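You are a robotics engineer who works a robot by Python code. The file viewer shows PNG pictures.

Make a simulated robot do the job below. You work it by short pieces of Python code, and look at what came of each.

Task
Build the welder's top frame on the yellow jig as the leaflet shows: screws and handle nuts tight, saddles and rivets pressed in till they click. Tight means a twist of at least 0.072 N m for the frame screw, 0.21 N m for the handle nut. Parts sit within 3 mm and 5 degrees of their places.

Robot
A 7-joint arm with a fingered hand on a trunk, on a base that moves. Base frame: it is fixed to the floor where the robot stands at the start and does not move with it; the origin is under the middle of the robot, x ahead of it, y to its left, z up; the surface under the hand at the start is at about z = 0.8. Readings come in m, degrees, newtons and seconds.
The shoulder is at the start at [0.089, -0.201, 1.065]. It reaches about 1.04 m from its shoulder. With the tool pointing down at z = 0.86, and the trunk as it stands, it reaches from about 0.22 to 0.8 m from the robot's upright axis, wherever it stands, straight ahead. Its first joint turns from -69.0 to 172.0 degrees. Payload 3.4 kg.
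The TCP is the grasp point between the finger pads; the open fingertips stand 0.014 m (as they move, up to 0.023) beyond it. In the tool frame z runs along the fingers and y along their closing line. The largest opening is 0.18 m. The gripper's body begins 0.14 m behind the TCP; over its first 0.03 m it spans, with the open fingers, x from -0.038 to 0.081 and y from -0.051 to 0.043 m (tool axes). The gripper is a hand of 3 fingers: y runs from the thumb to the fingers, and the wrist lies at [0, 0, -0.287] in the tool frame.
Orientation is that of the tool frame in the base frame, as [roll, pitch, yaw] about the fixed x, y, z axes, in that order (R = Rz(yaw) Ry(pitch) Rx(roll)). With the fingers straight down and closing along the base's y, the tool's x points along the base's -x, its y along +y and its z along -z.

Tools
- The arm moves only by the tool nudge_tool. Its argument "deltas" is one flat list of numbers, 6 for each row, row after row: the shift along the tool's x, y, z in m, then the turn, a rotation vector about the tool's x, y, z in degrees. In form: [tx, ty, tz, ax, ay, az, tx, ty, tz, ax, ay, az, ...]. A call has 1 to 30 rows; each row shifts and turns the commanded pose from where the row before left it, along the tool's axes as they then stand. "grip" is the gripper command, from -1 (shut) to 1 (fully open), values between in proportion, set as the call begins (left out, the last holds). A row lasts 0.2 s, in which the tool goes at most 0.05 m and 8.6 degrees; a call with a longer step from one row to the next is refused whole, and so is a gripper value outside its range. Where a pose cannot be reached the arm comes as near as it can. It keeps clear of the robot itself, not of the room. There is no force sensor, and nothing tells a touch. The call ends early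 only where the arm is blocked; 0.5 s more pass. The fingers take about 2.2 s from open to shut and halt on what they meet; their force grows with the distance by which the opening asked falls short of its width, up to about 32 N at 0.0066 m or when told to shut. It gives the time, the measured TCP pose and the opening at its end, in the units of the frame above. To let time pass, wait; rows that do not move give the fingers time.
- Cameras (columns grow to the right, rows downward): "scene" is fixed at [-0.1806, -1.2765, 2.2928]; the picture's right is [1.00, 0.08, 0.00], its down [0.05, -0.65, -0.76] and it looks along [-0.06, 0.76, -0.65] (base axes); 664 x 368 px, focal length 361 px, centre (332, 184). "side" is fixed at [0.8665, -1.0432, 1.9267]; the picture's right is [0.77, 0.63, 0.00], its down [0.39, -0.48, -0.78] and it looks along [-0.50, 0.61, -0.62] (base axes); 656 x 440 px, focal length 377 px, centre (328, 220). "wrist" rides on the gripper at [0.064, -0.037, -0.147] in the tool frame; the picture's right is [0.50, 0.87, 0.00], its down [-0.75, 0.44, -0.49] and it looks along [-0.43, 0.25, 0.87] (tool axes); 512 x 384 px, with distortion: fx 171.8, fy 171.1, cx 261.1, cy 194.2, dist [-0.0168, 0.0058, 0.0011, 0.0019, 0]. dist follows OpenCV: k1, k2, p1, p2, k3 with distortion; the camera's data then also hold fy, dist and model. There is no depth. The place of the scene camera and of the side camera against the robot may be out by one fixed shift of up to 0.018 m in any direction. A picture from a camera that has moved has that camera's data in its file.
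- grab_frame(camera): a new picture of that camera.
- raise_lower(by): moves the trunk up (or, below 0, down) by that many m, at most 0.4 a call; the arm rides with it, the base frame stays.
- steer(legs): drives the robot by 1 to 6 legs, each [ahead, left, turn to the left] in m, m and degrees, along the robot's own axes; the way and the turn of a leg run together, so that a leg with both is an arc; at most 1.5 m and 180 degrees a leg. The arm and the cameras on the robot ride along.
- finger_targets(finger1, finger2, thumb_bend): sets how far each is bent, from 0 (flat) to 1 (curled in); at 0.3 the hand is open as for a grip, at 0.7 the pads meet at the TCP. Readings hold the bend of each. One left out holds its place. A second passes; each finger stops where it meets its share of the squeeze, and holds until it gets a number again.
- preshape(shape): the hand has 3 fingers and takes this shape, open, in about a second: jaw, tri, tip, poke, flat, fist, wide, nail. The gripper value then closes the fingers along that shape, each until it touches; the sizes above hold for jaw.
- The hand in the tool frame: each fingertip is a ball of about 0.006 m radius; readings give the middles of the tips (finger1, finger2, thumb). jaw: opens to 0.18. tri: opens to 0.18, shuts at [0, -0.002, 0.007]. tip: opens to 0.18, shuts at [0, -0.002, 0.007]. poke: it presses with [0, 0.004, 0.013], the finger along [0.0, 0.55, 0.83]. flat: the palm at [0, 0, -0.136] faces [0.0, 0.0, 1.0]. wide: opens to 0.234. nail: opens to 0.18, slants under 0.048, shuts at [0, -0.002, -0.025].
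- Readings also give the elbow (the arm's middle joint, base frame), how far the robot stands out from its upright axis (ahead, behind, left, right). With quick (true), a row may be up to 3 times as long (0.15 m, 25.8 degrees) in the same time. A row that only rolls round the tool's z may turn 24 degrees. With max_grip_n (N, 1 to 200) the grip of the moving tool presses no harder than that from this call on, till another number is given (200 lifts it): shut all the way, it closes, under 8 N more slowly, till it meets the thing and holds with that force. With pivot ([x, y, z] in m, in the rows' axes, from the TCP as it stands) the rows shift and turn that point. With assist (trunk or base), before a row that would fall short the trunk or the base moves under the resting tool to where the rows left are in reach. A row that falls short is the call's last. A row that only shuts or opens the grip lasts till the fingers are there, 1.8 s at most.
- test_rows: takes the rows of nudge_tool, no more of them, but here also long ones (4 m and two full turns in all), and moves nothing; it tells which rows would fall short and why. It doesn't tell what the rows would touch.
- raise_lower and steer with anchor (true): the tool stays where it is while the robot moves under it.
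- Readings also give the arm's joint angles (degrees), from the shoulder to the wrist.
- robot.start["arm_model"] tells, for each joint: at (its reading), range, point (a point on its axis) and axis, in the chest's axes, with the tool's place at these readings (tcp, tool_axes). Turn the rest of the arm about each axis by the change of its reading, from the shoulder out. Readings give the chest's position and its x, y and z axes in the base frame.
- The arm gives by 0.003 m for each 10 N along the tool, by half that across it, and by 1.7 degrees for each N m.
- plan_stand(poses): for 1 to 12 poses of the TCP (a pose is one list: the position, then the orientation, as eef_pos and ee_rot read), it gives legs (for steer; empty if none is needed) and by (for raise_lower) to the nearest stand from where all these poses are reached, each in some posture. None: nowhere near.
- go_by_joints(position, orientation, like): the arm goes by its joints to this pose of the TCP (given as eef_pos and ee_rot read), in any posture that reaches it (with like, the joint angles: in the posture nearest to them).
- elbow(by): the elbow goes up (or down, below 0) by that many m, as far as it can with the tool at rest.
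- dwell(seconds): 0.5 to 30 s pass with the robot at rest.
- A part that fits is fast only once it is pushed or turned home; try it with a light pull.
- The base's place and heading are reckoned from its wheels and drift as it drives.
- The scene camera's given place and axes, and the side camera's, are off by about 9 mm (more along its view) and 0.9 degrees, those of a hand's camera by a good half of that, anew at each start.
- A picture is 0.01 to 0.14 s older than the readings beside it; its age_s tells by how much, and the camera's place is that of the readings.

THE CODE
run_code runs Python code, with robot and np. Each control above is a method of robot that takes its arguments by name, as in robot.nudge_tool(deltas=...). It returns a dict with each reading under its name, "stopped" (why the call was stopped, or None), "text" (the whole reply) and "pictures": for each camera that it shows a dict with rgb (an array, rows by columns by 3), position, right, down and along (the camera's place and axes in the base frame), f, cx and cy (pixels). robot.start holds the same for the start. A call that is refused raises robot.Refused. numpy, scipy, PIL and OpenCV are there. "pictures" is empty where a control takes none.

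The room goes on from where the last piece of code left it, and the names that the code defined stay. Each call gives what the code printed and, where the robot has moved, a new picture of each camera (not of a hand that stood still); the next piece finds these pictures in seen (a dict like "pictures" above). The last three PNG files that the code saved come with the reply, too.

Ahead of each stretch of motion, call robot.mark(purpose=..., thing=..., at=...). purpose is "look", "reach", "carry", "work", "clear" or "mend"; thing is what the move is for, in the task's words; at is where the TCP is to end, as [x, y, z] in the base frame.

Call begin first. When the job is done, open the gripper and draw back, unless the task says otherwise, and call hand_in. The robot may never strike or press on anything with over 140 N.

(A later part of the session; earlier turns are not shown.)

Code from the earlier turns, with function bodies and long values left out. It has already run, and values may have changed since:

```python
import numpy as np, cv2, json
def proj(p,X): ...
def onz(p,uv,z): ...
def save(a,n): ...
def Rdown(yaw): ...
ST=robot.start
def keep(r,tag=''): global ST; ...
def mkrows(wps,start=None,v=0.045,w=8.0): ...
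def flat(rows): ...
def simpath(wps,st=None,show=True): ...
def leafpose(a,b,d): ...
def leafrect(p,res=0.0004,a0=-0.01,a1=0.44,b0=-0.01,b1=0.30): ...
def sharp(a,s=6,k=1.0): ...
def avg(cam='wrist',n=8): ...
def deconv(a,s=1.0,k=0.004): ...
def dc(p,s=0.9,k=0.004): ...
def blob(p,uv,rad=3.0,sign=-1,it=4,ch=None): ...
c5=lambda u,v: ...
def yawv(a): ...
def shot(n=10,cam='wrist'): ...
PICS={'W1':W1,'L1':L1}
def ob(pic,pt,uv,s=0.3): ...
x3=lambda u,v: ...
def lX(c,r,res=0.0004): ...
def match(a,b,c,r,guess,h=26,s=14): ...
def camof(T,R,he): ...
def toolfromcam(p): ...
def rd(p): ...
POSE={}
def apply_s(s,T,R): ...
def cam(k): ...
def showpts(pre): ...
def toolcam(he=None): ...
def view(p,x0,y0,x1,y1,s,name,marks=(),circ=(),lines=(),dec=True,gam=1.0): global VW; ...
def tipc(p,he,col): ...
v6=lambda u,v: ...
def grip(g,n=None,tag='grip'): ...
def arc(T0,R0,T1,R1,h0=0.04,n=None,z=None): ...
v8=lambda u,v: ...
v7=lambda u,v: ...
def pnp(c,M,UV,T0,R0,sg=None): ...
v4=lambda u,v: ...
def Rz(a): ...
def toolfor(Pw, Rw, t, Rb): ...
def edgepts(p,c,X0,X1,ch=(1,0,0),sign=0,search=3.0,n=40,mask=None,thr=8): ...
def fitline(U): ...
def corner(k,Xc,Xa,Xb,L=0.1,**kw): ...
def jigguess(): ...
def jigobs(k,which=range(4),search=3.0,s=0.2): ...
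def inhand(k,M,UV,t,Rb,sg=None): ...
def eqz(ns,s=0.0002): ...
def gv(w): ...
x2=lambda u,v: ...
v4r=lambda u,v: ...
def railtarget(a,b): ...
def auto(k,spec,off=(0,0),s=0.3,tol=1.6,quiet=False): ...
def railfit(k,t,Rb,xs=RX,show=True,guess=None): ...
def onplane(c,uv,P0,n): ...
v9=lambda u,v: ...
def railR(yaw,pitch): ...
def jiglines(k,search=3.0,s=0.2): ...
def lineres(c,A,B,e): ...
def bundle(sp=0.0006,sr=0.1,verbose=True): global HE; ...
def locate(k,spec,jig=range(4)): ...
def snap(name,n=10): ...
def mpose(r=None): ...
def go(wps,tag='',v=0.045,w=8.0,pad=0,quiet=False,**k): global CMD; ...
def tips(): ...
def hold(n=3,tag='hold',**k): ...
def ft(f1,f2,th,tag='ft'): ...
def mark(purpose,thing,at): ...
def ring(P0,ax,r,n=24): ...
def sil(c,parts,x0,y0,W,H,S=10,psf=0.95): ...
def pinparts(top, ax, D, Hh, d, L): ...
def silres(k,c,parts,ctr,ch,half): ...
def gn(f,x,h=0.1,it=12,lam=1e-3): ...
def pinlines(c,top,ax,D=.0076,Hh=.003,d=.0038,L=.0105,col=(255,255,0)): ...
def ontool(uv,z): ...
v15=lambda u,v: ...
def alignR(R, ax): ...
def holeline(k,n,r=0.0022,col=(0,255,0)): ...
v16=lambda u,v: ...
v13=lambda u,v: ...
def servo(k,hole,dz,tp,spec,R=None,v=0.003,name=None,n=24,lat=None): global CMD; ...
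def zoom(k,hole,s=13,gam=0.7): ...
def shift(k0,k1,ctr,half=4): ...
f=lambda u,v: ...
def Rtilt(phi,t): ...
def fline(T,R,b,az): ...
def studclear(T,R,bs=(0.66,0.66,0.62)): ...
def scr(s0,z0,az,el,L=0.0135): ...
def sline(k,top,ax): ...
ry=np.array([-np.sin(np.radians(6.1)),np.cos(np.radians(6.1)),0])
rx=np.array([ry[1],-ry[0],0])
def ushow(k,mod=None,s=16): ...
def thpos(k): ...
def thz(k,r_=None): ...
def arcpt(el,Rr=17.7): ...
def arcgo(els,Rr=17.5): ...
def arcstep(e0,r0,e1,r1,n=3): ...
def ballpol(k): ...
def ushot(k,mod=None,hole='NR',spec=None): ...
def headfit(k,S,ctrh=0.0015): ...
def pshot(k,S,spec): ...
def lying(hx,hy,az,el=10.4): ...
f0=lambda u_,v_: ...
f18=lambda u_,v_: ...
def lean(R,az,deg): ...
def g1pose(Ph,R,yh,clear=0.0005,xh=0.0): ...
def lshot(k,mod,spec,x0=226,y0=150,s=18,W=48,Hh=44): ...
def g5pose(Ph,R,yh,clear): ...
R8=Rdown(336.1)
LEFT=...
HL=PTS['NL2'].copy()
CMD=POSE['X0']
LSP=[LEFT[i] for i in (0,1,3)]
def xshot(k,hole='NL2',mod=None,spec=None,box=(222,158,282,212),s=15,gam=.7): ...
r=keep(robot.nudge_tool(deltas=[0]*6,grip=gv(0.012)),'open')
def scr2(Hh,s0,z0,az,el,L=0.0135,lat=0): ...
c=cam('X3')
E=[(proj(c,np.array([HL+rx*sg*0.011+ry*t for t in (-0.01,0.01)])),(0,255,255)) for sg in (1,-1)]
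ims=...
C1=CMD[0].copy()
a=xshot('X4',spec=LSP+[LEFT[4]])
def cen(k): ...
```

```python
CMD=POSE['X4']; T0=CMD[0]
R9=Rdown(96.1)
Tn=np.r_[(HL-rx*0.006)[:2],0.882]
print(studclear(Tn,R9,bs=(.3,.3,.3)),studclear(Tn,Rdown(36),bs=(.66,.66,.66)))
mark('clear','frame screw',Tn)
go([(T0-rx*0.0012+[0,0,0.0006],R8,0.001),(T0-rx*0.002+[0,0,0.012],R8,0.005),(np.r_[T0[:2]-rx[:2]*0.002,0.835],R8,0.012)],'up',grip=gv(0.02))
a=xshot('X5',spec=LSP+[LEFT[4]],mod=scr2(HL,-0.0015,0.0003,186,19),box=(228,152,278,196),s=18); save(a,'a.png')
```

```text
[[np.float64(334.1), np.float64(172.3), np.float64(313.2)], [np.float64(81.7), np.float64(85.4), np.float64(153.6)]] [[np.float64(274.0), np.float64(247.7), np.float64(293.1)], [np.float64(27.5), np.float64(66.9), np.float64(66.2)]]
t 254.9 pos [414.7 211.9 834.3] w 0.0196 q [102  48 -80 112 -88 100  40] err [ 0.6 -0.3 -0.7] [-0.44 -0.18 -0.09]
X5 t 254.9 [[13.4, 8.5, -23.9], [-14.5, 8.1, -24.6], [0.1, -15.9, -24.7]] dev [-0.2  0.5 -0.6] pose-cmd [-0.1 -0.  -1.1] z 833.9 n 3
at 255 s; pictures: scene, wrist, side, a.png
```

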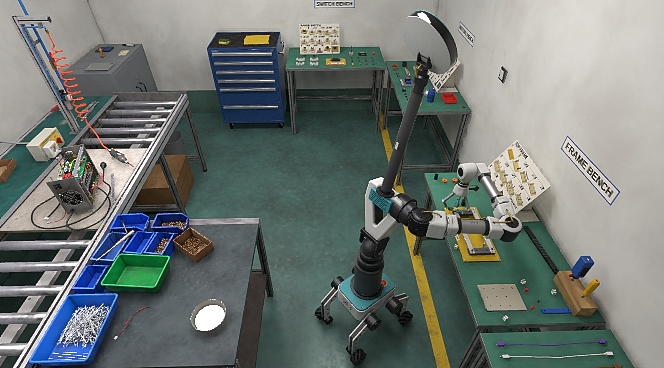

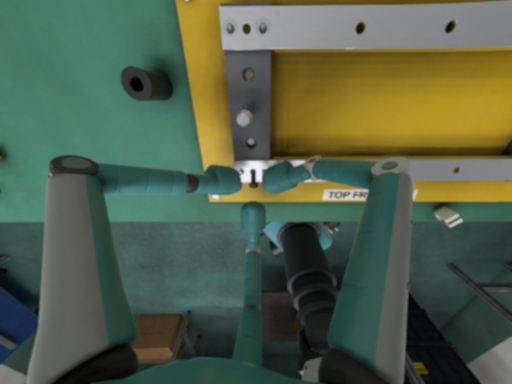

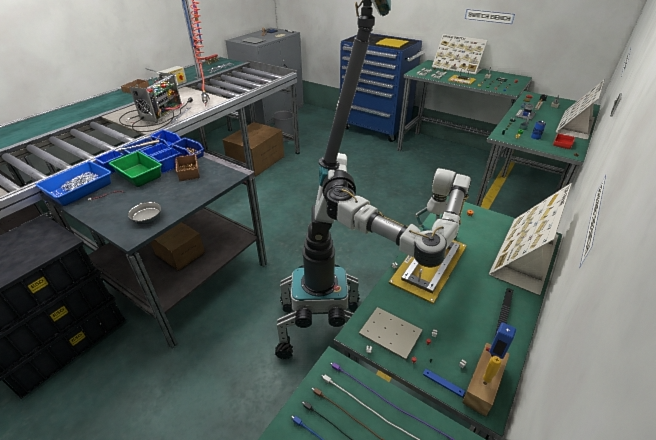

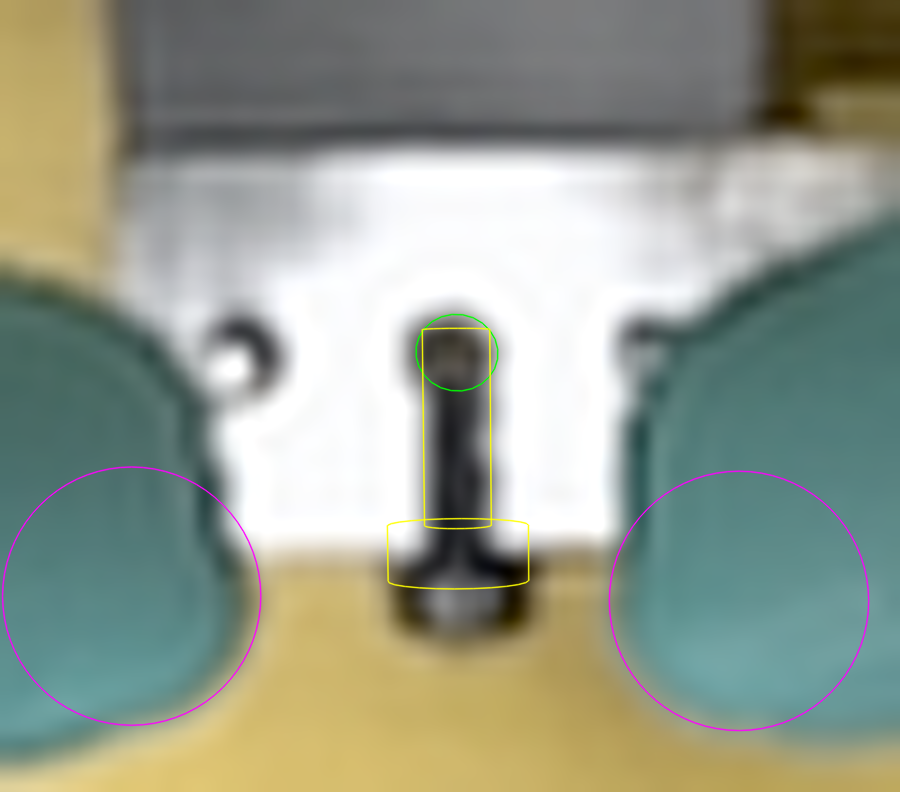

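```python
CMD=POSE['X5']; T0=CMD[0]
uo=-rx; R9=lean(Rdown(96.1),186.1,22); tb=np.array([0,-0.025,0.0073])
def ballT(s_,z_,R=None,t=None,lat=0): 
    R=R9 if R is None else R; t=tb if t is None else t
    return HL+uo*s_*1e-3+ry*lat*1e-3+[0,0,z_*1e-3]-R@t
Ts=ballT(23,-5.5)
for t in ([0.019,0.011,0.0073],[-0.019,0.011,0.0073]): P=Ts+R9@np.array(t)-HL; print(np.round([P@uo*1e3,P@ry*1e3,P[2]*1e3],1))
wps=[(np.r_[T0[:2],0.866],R8),(np.r_[T0[:2],0.866],Rdown(60)),(Ts+[0,0,0.02],R9),(Ts,R9),(ballT(9,8),R9)]
r=robot.test_rows(deltas=flat(mkrows(wps,v=1,w=180)[0])); print(r['text']); o=simpath(wps)
print(studclear(Ts,R9,bs=(.63,.63,.615)),studclear(ballT(9,8),R9,bs=(.63,.63,.615)),studclear(np.r_[T0[:2],0.866],Rdown(36),bs=(.63,.63,.63)))
```

```text
[-10.4  19.    8. ]
[-10.4 -19.    8. ]
every row is in reach
fingertips at the last pose, as now bent (base frame): [[0.431, 0.222, 0.88], [0.434, 0.194, 0.88], [0.41, 0.206, 0.872]]
[103  47 -79 110 -86 100  39] 0.0
[104  47 -78 110 -85 102  21] 0.0
[103  47 -77 110 -85 102  -3] 0.0
[103  47 -76 110 -86 103 -27] 0.0
[103  46 -77 111 -88 104 -48] 0.0
[106  43 -79 117 -95 106 -59] 0.0
[ 106   42  -83  123 -103  106  -66] 0.0
[ 108   43  -82  121 -102  106  -70] 0.0
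[[np.float64(294.4), np.float64(228.0), np.float64(282.9)], [np.float64(44.8), np.float64(46.3), np.float64(74.9)]] [[np.float64(292.8), np.float64(227.3), np.float64(279.4)], [np.float64(32.3), np.float64(34.4), np.float64(60.9)]] [[np.float64(273.0), np.float64(242.8), np.float64(300.1)], [np.float64(17.0), np.float64(74.3), np.float64(73.2)]]
at 255 s; pictures: scene, wrist, side
```

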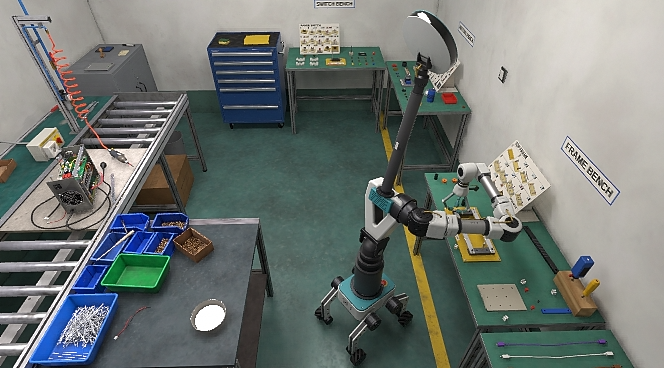

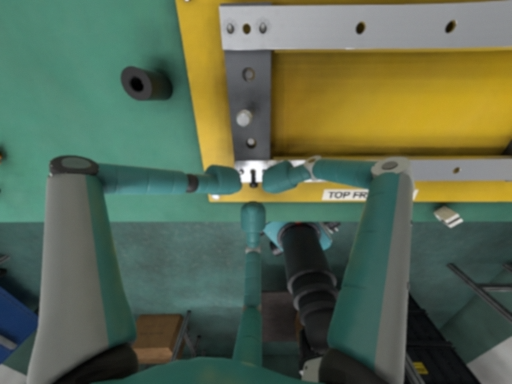

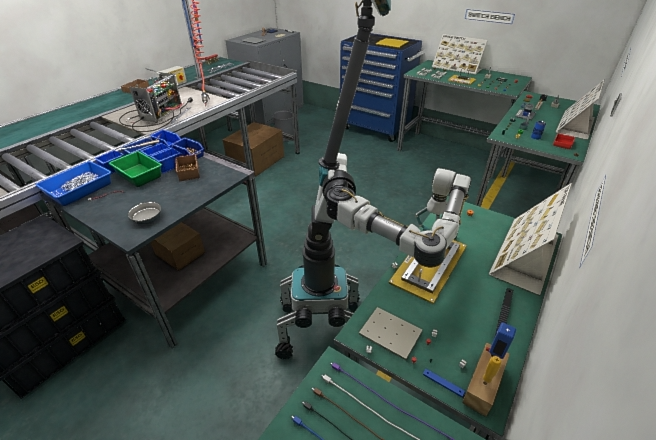

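```python
tb=np.array([0,-0.0235,0.0073])
mark('mend','frame screw',ballT(24,-5))
go([(np.r_[T0[:2],0.876],R8,0.025)],'up',max_grip_n=20)
r=keep(robot.preshape(shape='jaw'),'jaw')
go([(np.r_[T0[:2],0.878],Rdown(350),1,1.6),(np.r_[T0[:2],0.876],Rdown(60)),(ballT(25,22),R9,0.01),(ballT(25,4),R9,0.006)],'lean',grip=gv(0.031))
mod0=scr2(HL,0.001,0.0018,186,0)
LSP2=[LEFT[i] for i in (0,1,2,3)]
a=xshot('X6',spec=LSP2,mod=mod0,box=(212,140,276,192),s=14); save(a,'a.png')
def ballpos(k):
    T,R=POSE[k]; d=T+R@tb-HL; print('ball s,lat,z',np.round([d@uo*1e3,d@ry*1e3,d[2]*1e3],1))
ballpos('X6')
```

```text
t 255.8 pos [415.5 211.4 877.8] w 0.0196 q [106  47 -78 110 -84 102  40] err [ 1.5 -0.7  1.8] [ 0.24 -0.38  0.01]
t 262.6 pos [418.5 212.5 851.1] w 0.0287 q [116  42 -93 124 -98 100 -64] err [ 1.9 -0.   1.3] [-0.15 -0.09 -0.19]
X6 t 262.6 [[18.2, 11.2, 8.1], [-19.0, 11.3, 6.5], [-0.1, -21.3, 8.3]] dev [ 0.3  0.2 -0.1] pose-cmd [ 0.8 -0.5  1.5] z 851.3 n 3
ball s,lat,z [24.2 -0.6  5.5]
at 263 s; pictures: scene, wrist, side, a.png
```

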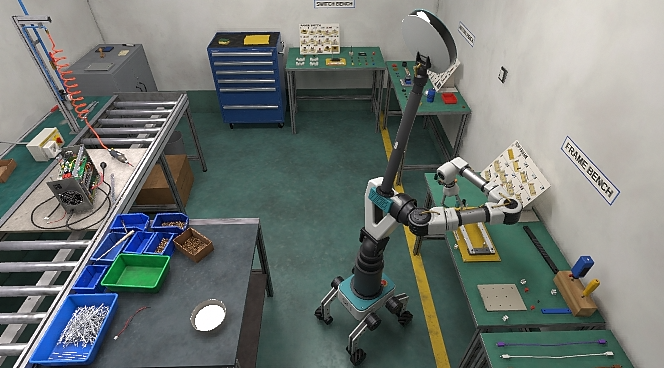

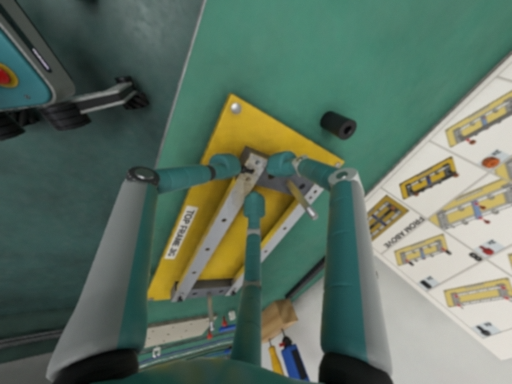

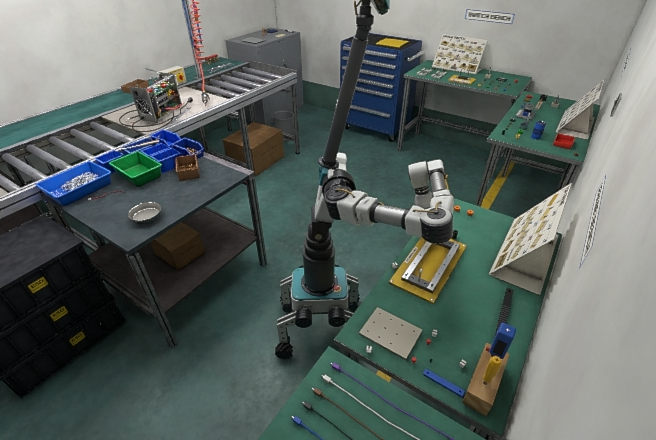

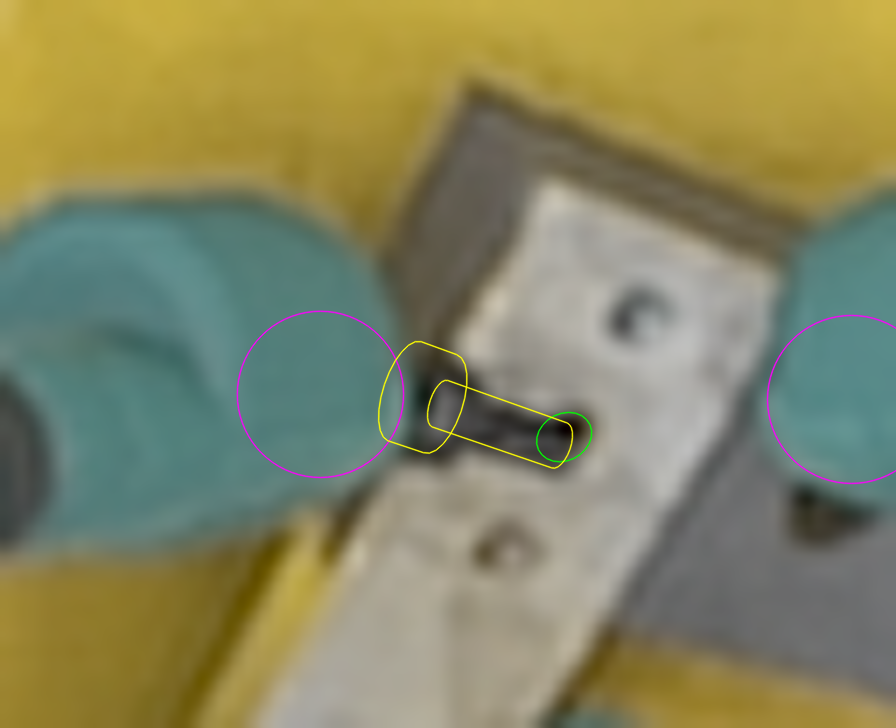

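```python
c=cam('X6')
for nm,uv,z in (('block bottom corner',VW(470,82),0.8097),('block bottom edge',VW(385,250),0.8097),('rail corner',VW(545,182),0.8302),('rail edge',VW(375,485),0.8302),('railcorner2',VW(778,268),0.8302)):
    P=onz(c,uv,z)-HL; print(nm,np.round([P@uo*1e3,P@ry*1e3,P[2]*1e3],1))
tb=np.array([0,-0.0215,0.0076]); ballpos('X6')
T,R=POSE['X6']
for t in ST['fingertips']: P=T+R@np.array(t)-HL; print(np.round([P@uo*1e3,P@ry*1e3,P[2]*1e3],1))
```

```text
block bottom corner [ 11.2  16.7 -20.5]
block bottom edge [ 11.    1.4 -20.5]
rail corner [11.7 18.  -0. ]
rail edge [12.  -8.9 -0. ]
railcorner2 [-8.7 18.8 -0. ]
ball s,lat,z [22.3 -0.6  5.9]
[-8.3 17.5 17.7]
[ -7.7 -19.7  19.3]
[21.8 -0.7  5.4]
at 263 s; pictures: none, as the robot has not moved
```

```python
CMD=POSE['X6']
go([(ballT(23.5,1),R9,0.003),(ballT(23.2,-4.8),R9,0.003),(ballT(20.0,-5.2),R9,0.0016),(ballT(19.3,-3.4),R9,0.001),(ballT(18.0,-1.6),R9,0.001)],'scoop')
a=xshot('X7',spec=LSP2,mod=scr2(HL,-0.0012,0.0002,186,20),box=(216,148,272,196),s=16); save(a,'a.png'); ballpos('X7')
```

```text
t 265.1 pos [419.8 213.1 843.1] w 0.0299 q [ 115   42  -93  124 -100   99  -64] err [-1.9  0.1 -0.7] [ 0.41  0.27 -0.09]
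X7 t 265.1 [[18.2, 11.2, 8.1], [-19.0, 11.3, 6.5], [-0.3, -21.9, 8.3]] dev [ 0.8  0.2 -0.5] pose-cmd [-0.9 -0.2 -0.5] z 843.2 n 3
ball s,lat,z [18.9  0.1 -2.1]
at 265 s; pictures: scene, wrist, side, a.png
```

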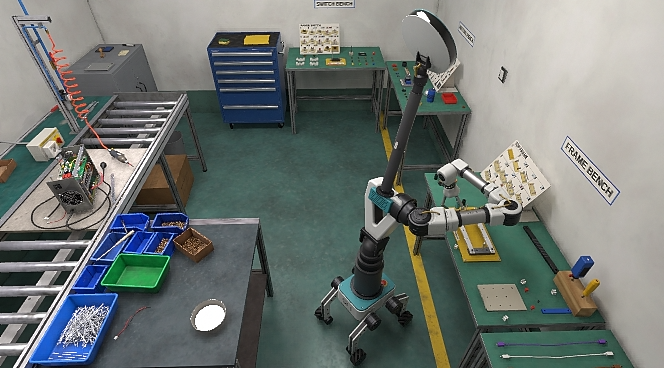

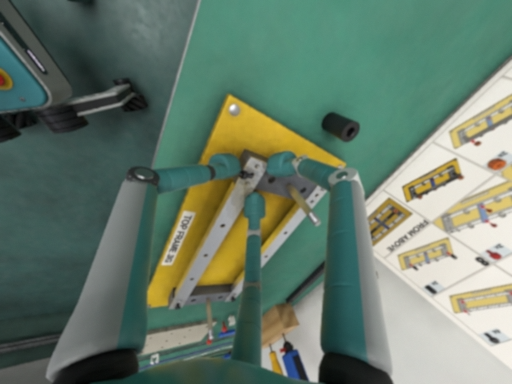

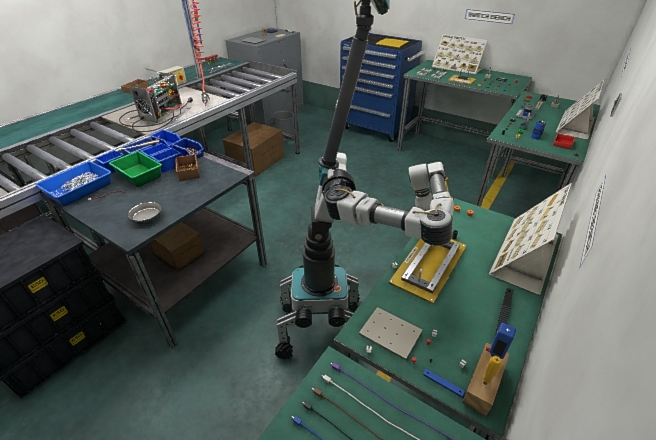

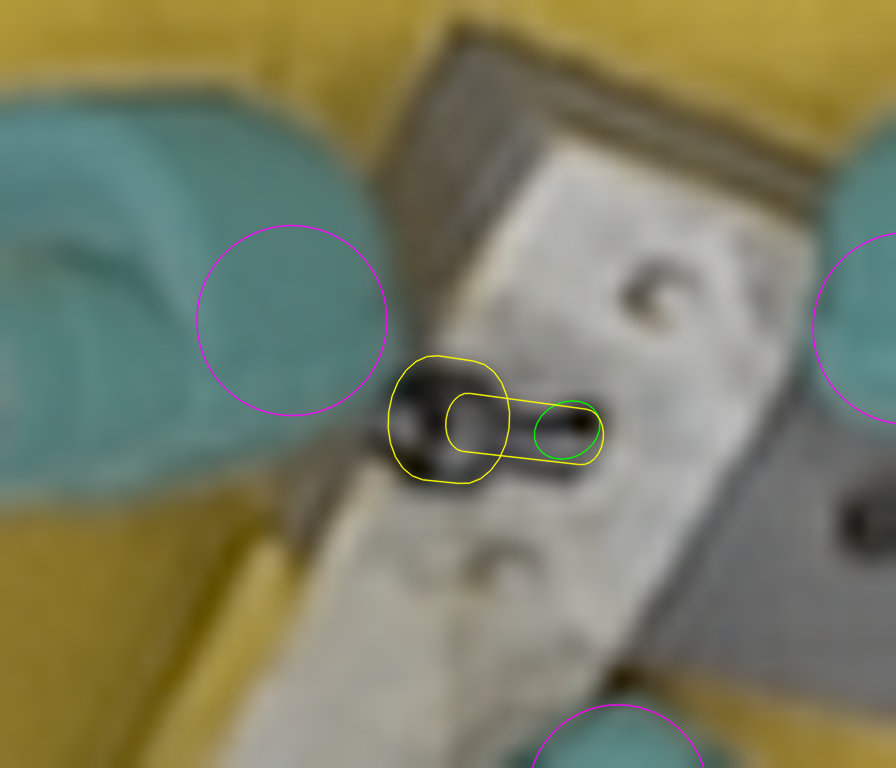

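```python
go([(ballT(17.0,0.0),R9,0.001),(ballT(16.2,2.0),R9,0.001),(ballT(14.9,4.7),R9,0.001)],'arc')
a=xshot('X8',spec=LSP2,mod=scr2(HL,-0.0008,-0.0008,186,50),box=(216,148,272,196),s=16); save(a,'a.png'); ballpos('X8')
```

```text
t 267.1 pos [423.7 213.6 848.7] w 0.0299 q [116  42 -93 123 -99  99 -65] err [-1.1  0.3 -1.4] [ 0.41  0.27 -0.09]
X8 t 267.1 [[18.2, 11.2, 8.1], [-19.0, 11.3, 6.5], [-0.3, -21.9, 8.3]] dev [ 0.3 -0.1 -0.1] pose-cmd [-0.7  0.5 -0.4] z 849.7 n 2
ball s,lat,z [15.6  0.7  4.3]
at 267 s; pictures: scene, wrist, side, a.png
```

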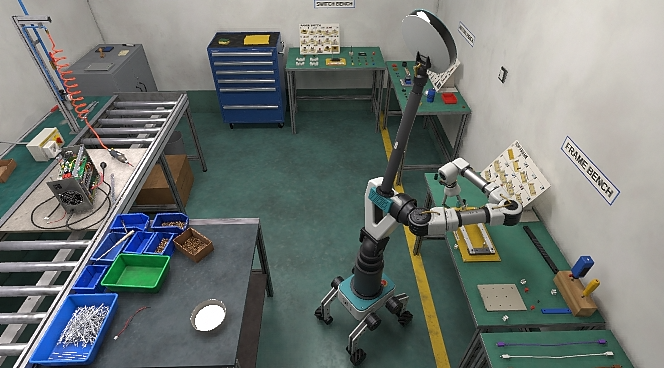

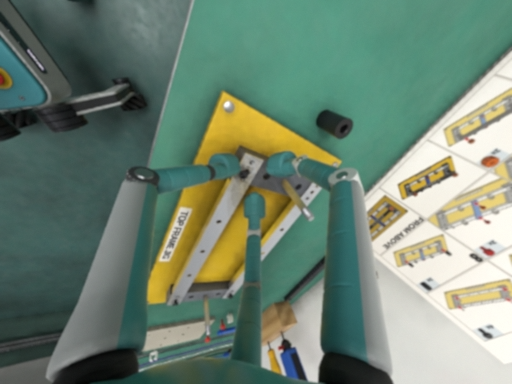

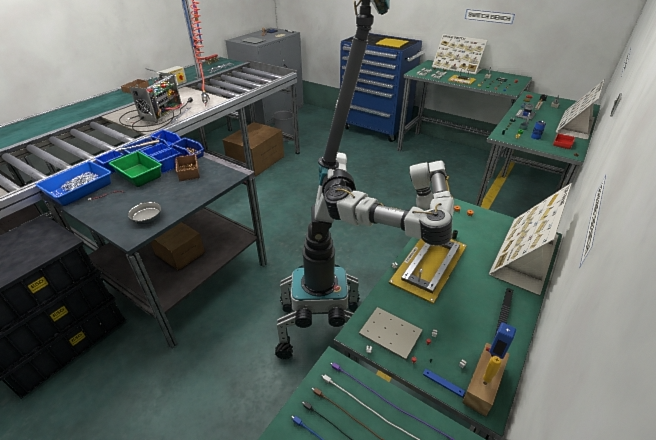

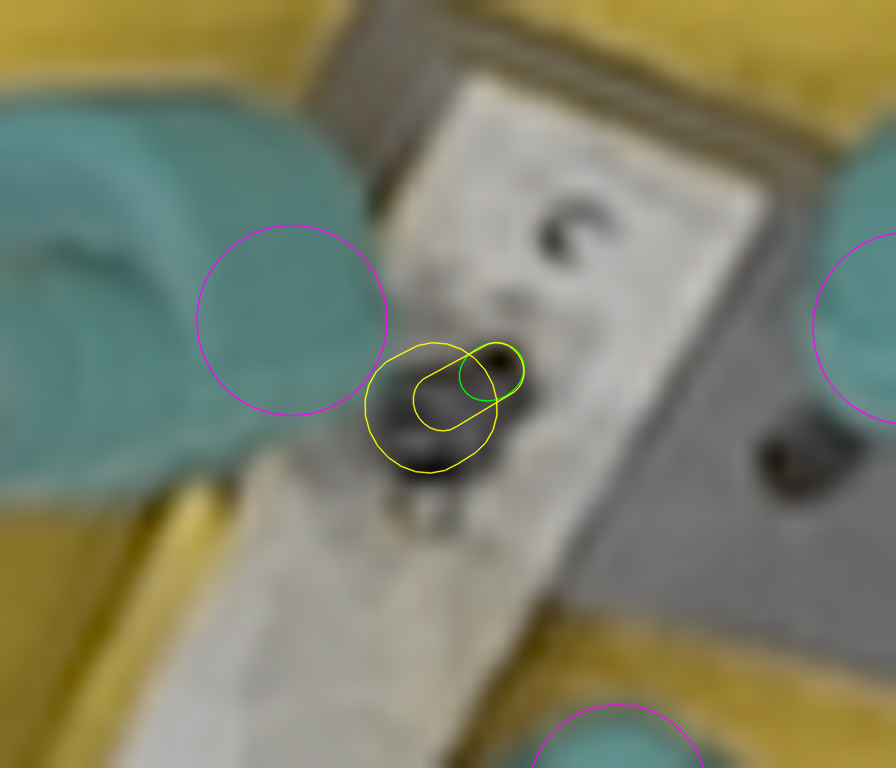

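```python
go([(ballT(13.6,6.4,lat=-0.6),R9,0.001),(ballT(12.0,7.7,lat=-1.0),R9,0.001),(ballT(10.6,8.3,lat=-1.0),R9,0.001)],'arc')
a=xshot('X9',spec=LSP2,mod=scr2(HL,0,-0.0023,186,80),box=(216,148,272,196),s=16); save(a,'a.png'); ballpos('X9')
```

```text
t 268.9 pos [427.4 212.5 853.2] w 0.0299 q [116  43 -93 123 -99  99 -66] err [-1.7 -0.3 -0.5] [ 0.41  0.27 -0.09]
X9 t 268.9 [[18.2, 11.2, 8.1], [-19.0, 11.3, 6.5], [-0.3, -21.9, 8.3]] dev [ 0.6  0.6 -0.1] pose-cmd [-1.   0.5 -0.2] z 853.5 n 2
ball s,lat,z [11.6 -0.3  8.2]
at 269 s; pictures: scene, wrist, side, a.png
```

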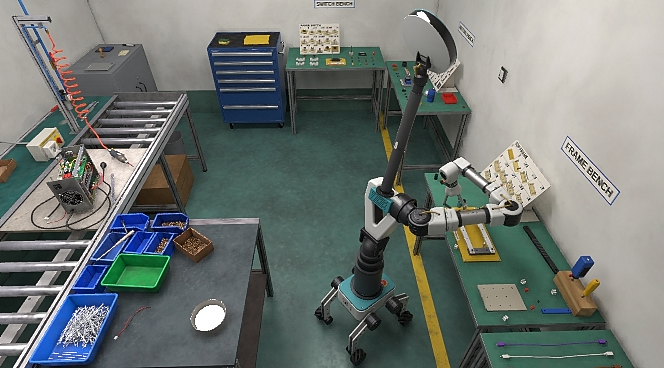

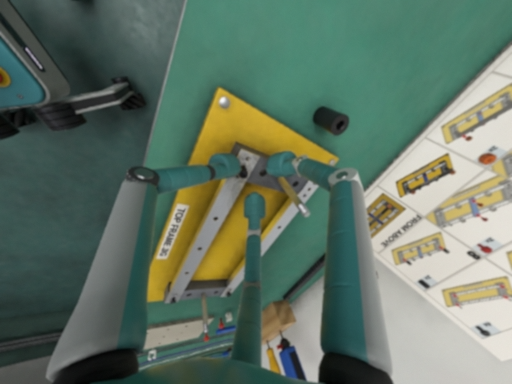

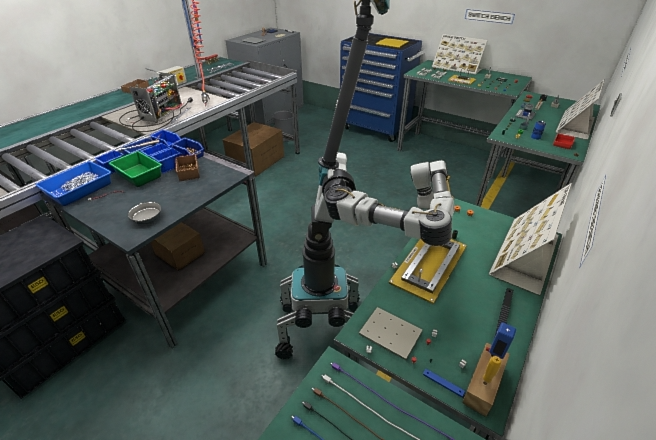

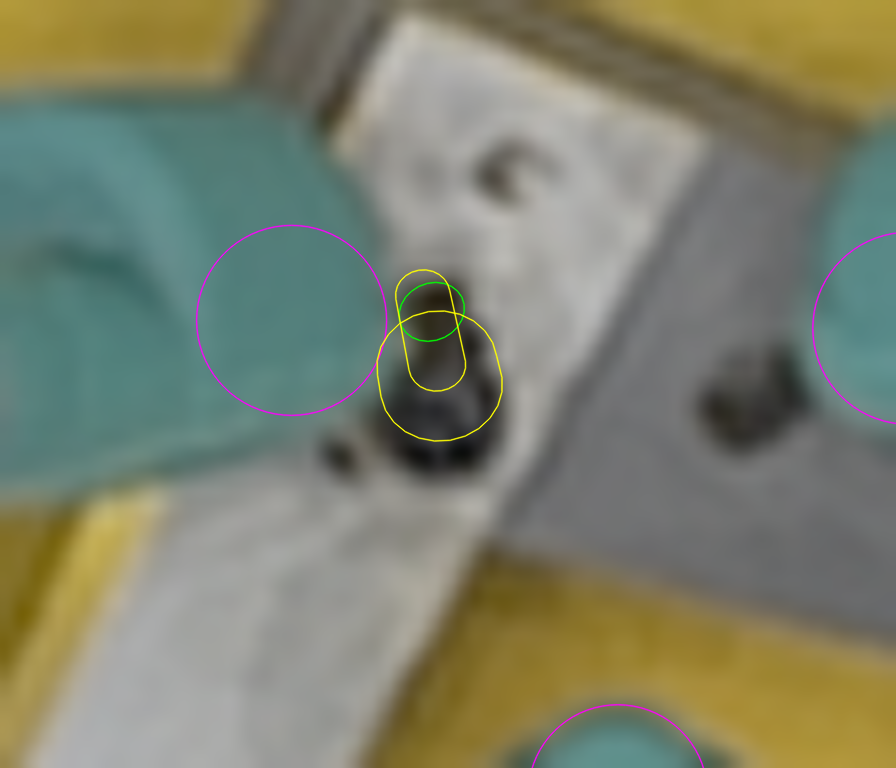

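```python
c=cam('X9'); uv=VW(440,419); T,R=POSE['X9']; Bc=T+R@tb
for z in (5.5,7,9,10,11,12): P=onz(c,uv,HL[2]+z*1e-3); d=P-HL; print(z,np.round([d@uo*1e3,d@ry*1e3],1),'len to hole',round(np.linalg.norm(d)*1e3,1),'to ball',round(np.linalg.norm(P-Bc)*1e3,1))
c=cam('X8'); uv=np.array([216+443.5/16-.5,148+425.5/16-.5]); T,R=POSE['X8']; Bc=T+R@tb
for z in (5.5,7,9,10,11,12): P=onz(c,uv,HL[2]+z*1e-3); d=P-HL; print(z,np.round([d@uo*1e3,d@ry*1e3],1),'len to hole',round(np.linalg.norm(d)*1e3,1),'to ball',round(np.linalg.norm(P-Bc)*1e3,1))
view(PICS['X9'],232,160,256,184,32,'a.png',gam=.6)
```

```text
5.5 [-1.6 -4.7] len to hole 7.4 to ball 14.1
7 [-0.8 -4. ] len to hole 8.1 to ball 13.0
9 [ 0.3 -3. ] len to hole 9.5 to ball 11.7
10 [ 0.8 -2.6] len to hole 10.4 to ball 11.2
11 [ 1.3 -2.1] len to hole 11.3 to ball 10.8
12 [ 1.8 -1.7] len to hole 12.3 to ball 10.6
5.5 [ 4.  -2.2] len to hole 7.2 to ball 12.0
7 [ 4.8 -1.5] len to hole 8.6 to ball 11.3
9 [ 5.9 -0.6] len to hole 10.8 to ball 10.8
10 [ 6.4 -0.1] len to hole 11.9 to ball 10.8
11 [6.9 0.3] len to hole 13.0 to ball 10.9
12 [7.5 0.8] len to hole 14.2 to ball 11.2
at 269 s; pictures: a.png
```

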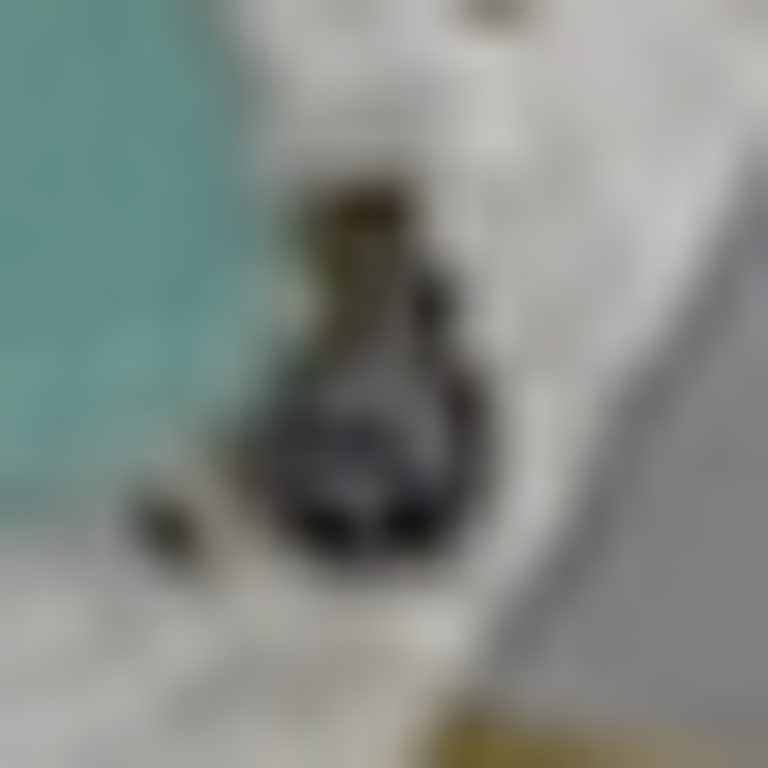

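```python
def mod2(head,tip): 
    a_=(tip-head)/np.linalg.norm(tip-head); return head-a_*0.0015,a_
P3=lambda s_,l_,z_:HL+uo*s_*1e-3+ry*l_*1e-3+[0,0,z_*1e-3]
ims=[]
for k,m in (('X7',mod2(P3(10.2,-0.6,4.3),P3(-1.2,-0.6,0.2))),('X8',mod2(P3(5.9,-0.6,9),P3(-1.7,-1.2,0))),('X9',mod2(P3(1.7,-1.7,11.8),P3(-1.3,-1.0,0.2)))):
    c0=proj(cam(k),HL); x0,y0=int(c0[0])-13,int(c0[1])-6
    ims.append(np.vstack([view(PICS[k],x0,y0,x0+20,y0+19,17,None,gam=.6),view(PICS[k],x0,y0,x0+20,y0+19,17,None,gam=.6,lines=sline(k,*m)+holeline(k,'NL2'))]))
save(np.hstack(ims),'a.png')
```

```text
at 269 s; pictures: a.png
```

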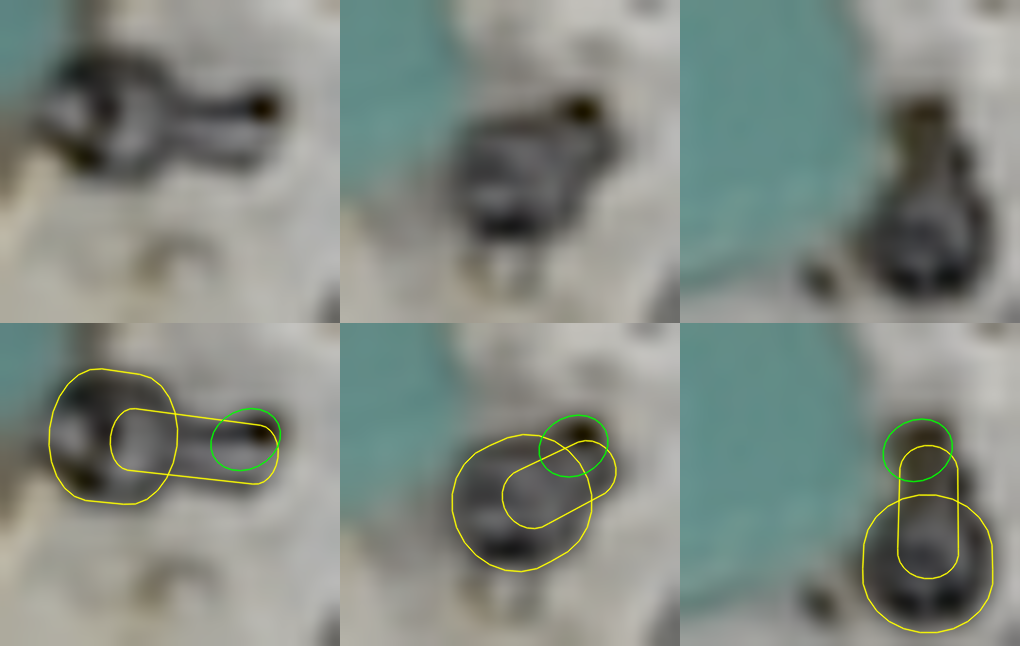

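```python
go([(ballT(13.6,7.0,lat=-1.3),R9,0.001)],'back')
a=xshot('X10',spec=LSP2,mod=mod2(P3(1.7,-1.7,11.8),P3(-1.3,-1.0,0.2)),box=(226,156,262,188),s=24,gam=.6); save(a,'a.png'); ballpos('X10')
```

```text
t 270.0 pos [425.7 213.2 853. ] w 0.0299 q [116  43 -93 123 -99  99 -66] err [-0.5  1.   0.6] [ 0.41  0.16 -0.09]
X10 t 270.0 [[18.2, 11.2, 8.1], [-19.0, 11.3, 6.5], [-0.3, -21.9, 8.3]] dev [ 0.4 -0.  -0.5] pose-cmd [-0.1  0.4 -0.1] z 852.3 n 2
ball s,lat,z [13.6 -0.7  6.9]
at 270 s; pictures: scene, wrist, side, a.png
```

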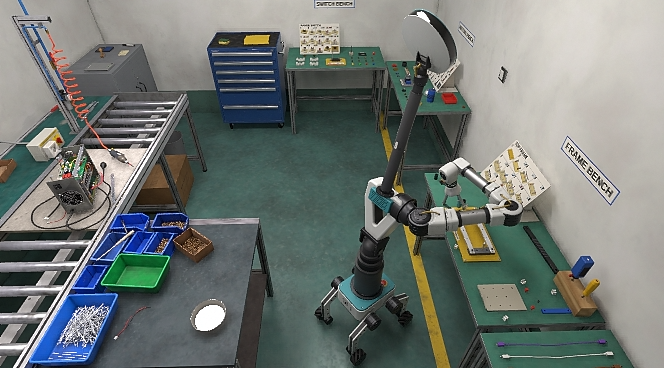

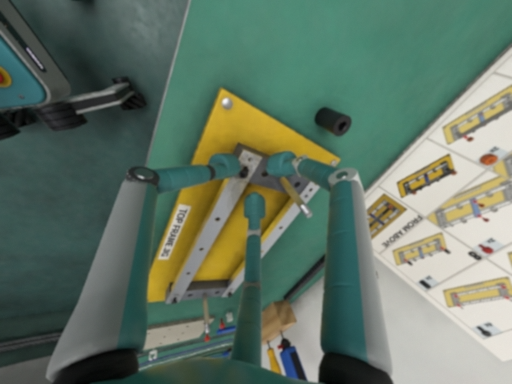

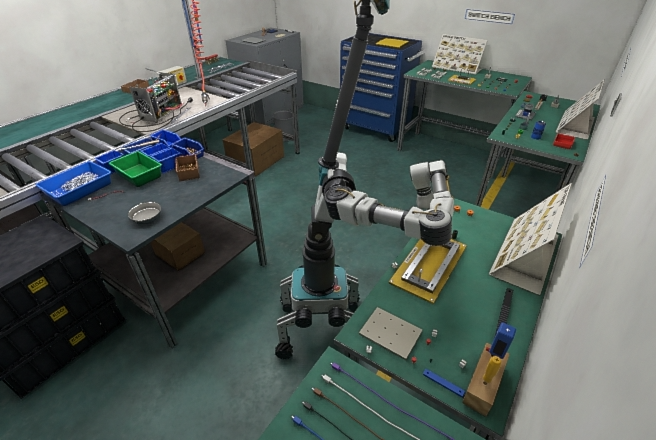

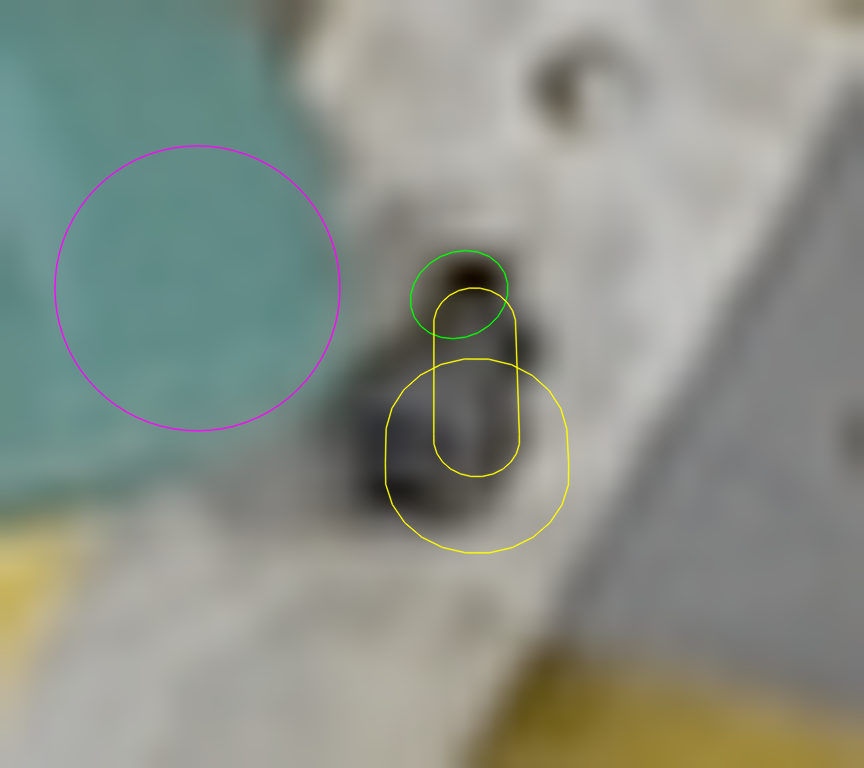

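```python
c=cam('X10'); d=onz(c,VW(495,335),HL[2]+0.0005)-HL; print('tip',np.round([d@uo*1e3,d@ry*1e3],1))
for z in (10,11): d=onz(c,VW(425,432),HL[2]+z*1e-3)-HL; T,R=POSE['X10']; print('head',np.round([d@uo*1e3,d@ry*1e3,z],1),'tool',np.round(R.T@(d+HL-T)*1e3,1))
ey=R9[:,1]
go([(CMD[0]-ey*0.0015-ry*0.0004,R9,0.001)],'back',quiet=True,max_grip_n=5)
r=keep(robot.finger_targets(finger1=0.70,finger2=0.70),'f'); print(r['time'],tips())
r=keep(robot.dwell(seconds=1.5),'dw'); print(r['time'],tips())
a=xshot('X11',spec=LSP2,box=(226,156,270,194),s=20,gam=.6); save(a,'a.png'); ballpos('X11')
```

```text
tip [-2.3 -1. ]
head [ 3.4 -2.2 10. ] tool [ -1.4 -10.9   8.6]
head [ 3.9 -1.8 11. ] tool [ -1.  -11.    7.5]
272.2 [[6.7, 3.9, 8.0], [-7.9, 5.4, 8.2], [-0.3, -21.9, 8.3]]
273.7 [[6.2, 2.8, 7.1], [-6.4, 3.4, 7.3], [-0.3, -21.9, 8.3]]
X11 t 273.7 [[6.2, 2.8, 7.1], [-6.4, 3.4, 7.3], [-0.3, -21.9, 8.3]] dev [-0.3 -0.1  0.2] pose-cmd [-0.5  0.5  0.9] z 852.7 n 1
ball s,lat,z [15.4 -0.9  7.4]
at 274 s; pictures: scene, wrist, side, a.png
```

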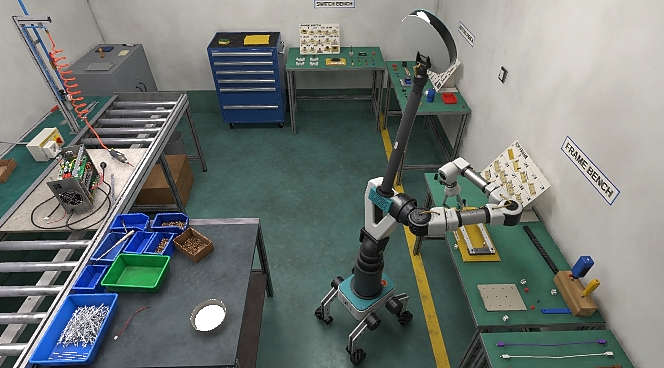

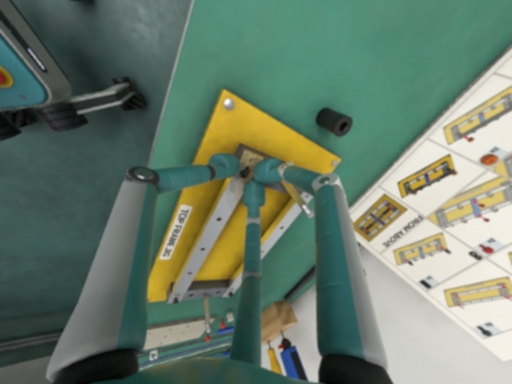

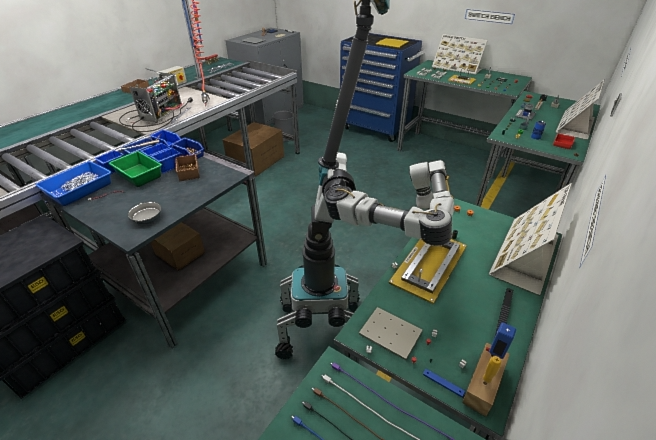

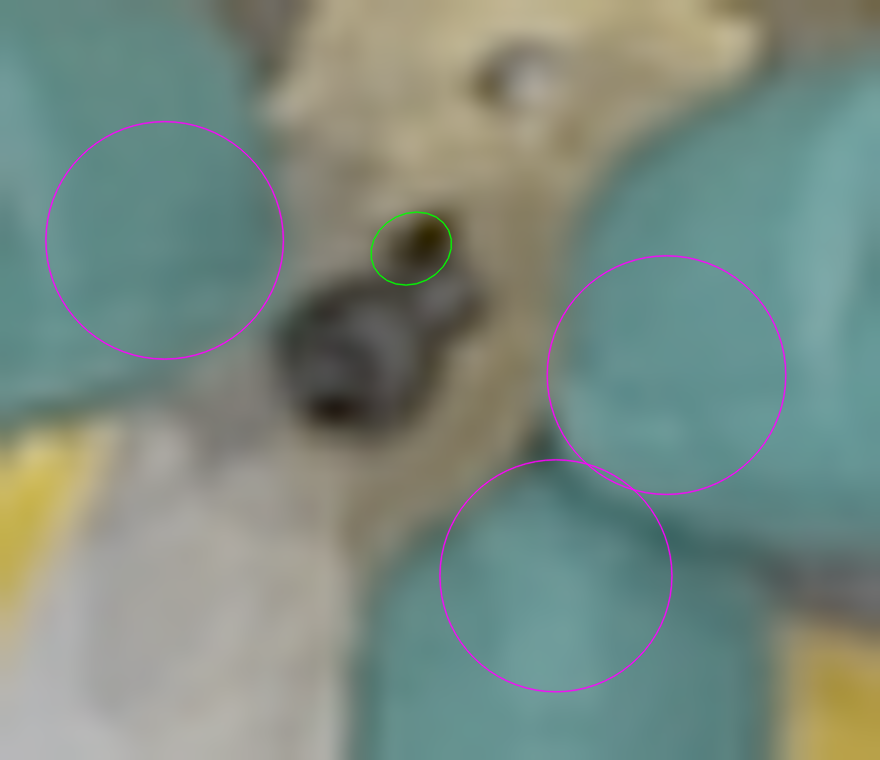

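```python
r=keep(robot.finger_targets(thumb_bend=0.653),'f'); print(r['time'],tips())
go([(CMD[0]-ey*0.0042-ry*0.0008+[0,0,-0.0003],R9,0.001)],'back',quiet=True)
a=xshot('X12',spec=LSP2,box=(226,156,270,194),s=20,gam=.6); save(a,'a.png')
T,R=POSE['X12']; d=T+R@np.array(ST['fingertips'][2])-HL; print('ball',np.round([d@uo*1e3,d@ry*1e3,d[2]*1e3],1))
```

```text
274.6 [[6.2, 2.8, 7.1], [-6.4, 3.4, 7.3], [0.0, -18.1, 8.3]]
X12 t 275.9 [[6.2, 2.8, 7.1], [-6.4, 3.4, 7.3], [0.0, -18.1, 8.3]] dev [ 0.  -0.8  0.3] pose-cmd [-0.1  0.8 -0.4] z 849.5 n 2
ball [15.5 -1.5  4.8]
at 276 s; pictures: scene, wrist, side, a.png
```

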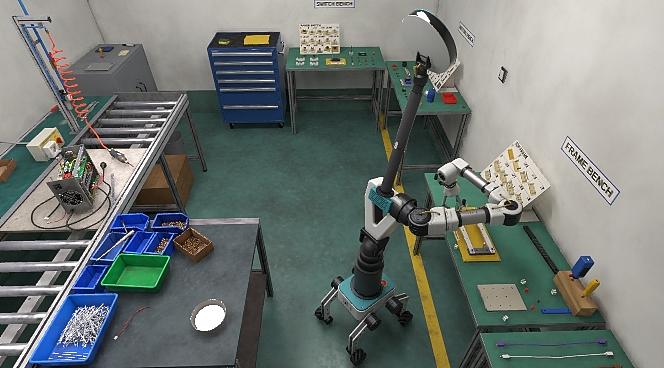

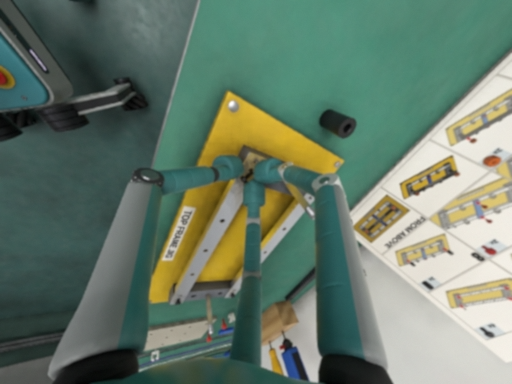

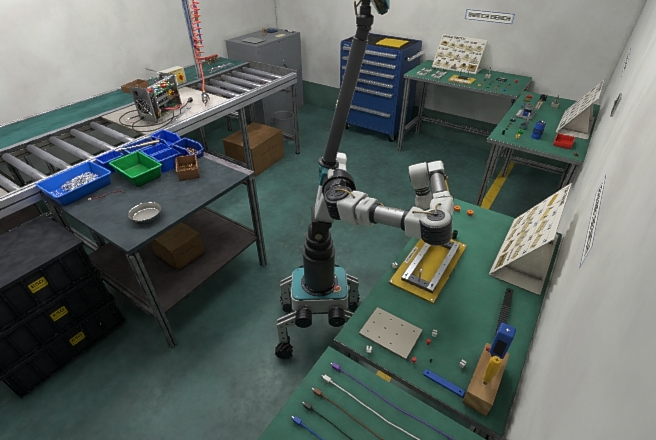

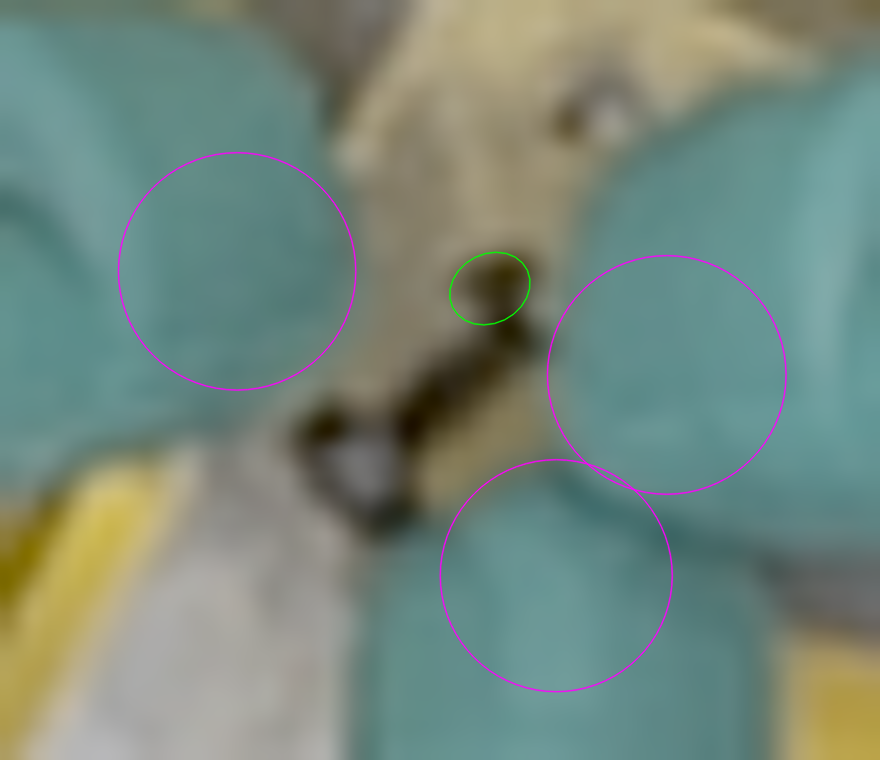

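```python
c=cam('X12')
rf=lambda P:np.round([(P-HL)@uo*1e3,(P-HL)@ry*1e3,(P-HL)[2]*1e3],1)
for zh,zt in ((4,1.8),(5.5,1.8),(7.5,1.8)):
    Ph=onz(c,VW(358,472),HL[2]+zh*1e-3); Pt=onz(c,VW(525,335),HL[2]+zt*1e-3); print(rf(Ph),rf(Pt),round(np.linalg.norm(Ph-Pt)*1e3,1))
print('hole',rf(onz(c,VW(497,285),HL[2])),'dowel',rf(onz(c,VW(605,112),HL[2]+0.0035)))
c=cam('X9'); print('dowel in',rf(onz(c,np.array([216+365/16-.5,148+462/16-.5]),HL[2]+0.0035)))
```

```text
[  3.6 -10.6   4. ] [-2.3 -1.1  1.8] 11.4
[ 4.4 -9.9  5.5] [-2.3 -1.1  1.8] 11.7
[ 5.5 -8.9  7.5] [-2.3 -1.1  1.8] 12.4
hole [-0.3  0.4  0. ] dowel [ 1.2 12.6  3.5]
dowel in [  0.7 -10.2   3.5]
at 276 s; pictures: none, as the robot has not moved
```

```python
Ph=P3(4.8,-9.5,6.3); Pt=P3(-2.3,-1.1,1.8)
def g1R(Ph,Pt,al,ro):
    az=np.degrees(np.arctan2(*(Pt-Ph)[1::-1])); return lean(lean(Rdown(az),az+180,al),az+90,ro),az
R10,az=g1R(Ph,Pt,10,7); print(az)
hg=np.array([0,-0.0055,0.0085])
Tg=Ph-R10@hg
for t in ([.0062,.003,.0073],[-.0062,.003,.0073],[0,-.013,.0073]): print(rf(Tg+R10@np.array(t)))
print(studclear(Tg,R10,bs=(.7,.7,.63)))
CMD=POSE['X12']
mark('mend','frame screw',Tg)
go([(CMD[0]+[0,0,0.009],R9,0.003),(Tg+[0,0,0.013],R10,0.004,7)],'over')
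r=keep(robot.finger_targets(thumb_bend=0.635),'f')
a=xshot('X13',spec=LSP2,mod=mod2(Ph,Pt),box=(226,150,270,188),s=20,gam=.6); save(a,'a.png')
```

```text
55.894232066630536
[ -5.2 -10.3   9.6]
[  2.4 -19.8   7.4]
[10.7 -4.8  6.6]
[[np.float64(265.9), np.float64(218.1), np.float64(282.1)], [np.float64(29.8), np.float64(57.5), np.float64(69.1)]]
t 278.3 pos [420.5 200.3 857.8] w 0.0067 q [114  50 -88 121 -92  95 -34] err [-1.2  0.9 -0.8] [ 0.02 -0.06  0.08]
X13 t 279.2 [[6.2, 2.8, 7.1], [-6.4, 3.4, 7.3], [0.5, -21.9, 7.4]] dev [0.2 0.3 0.4] pose-cmd [-0.8 -0.5 -0.1] z 858.4 n 2
at 279 s; pictures: scene, wrist, side, a.png
```

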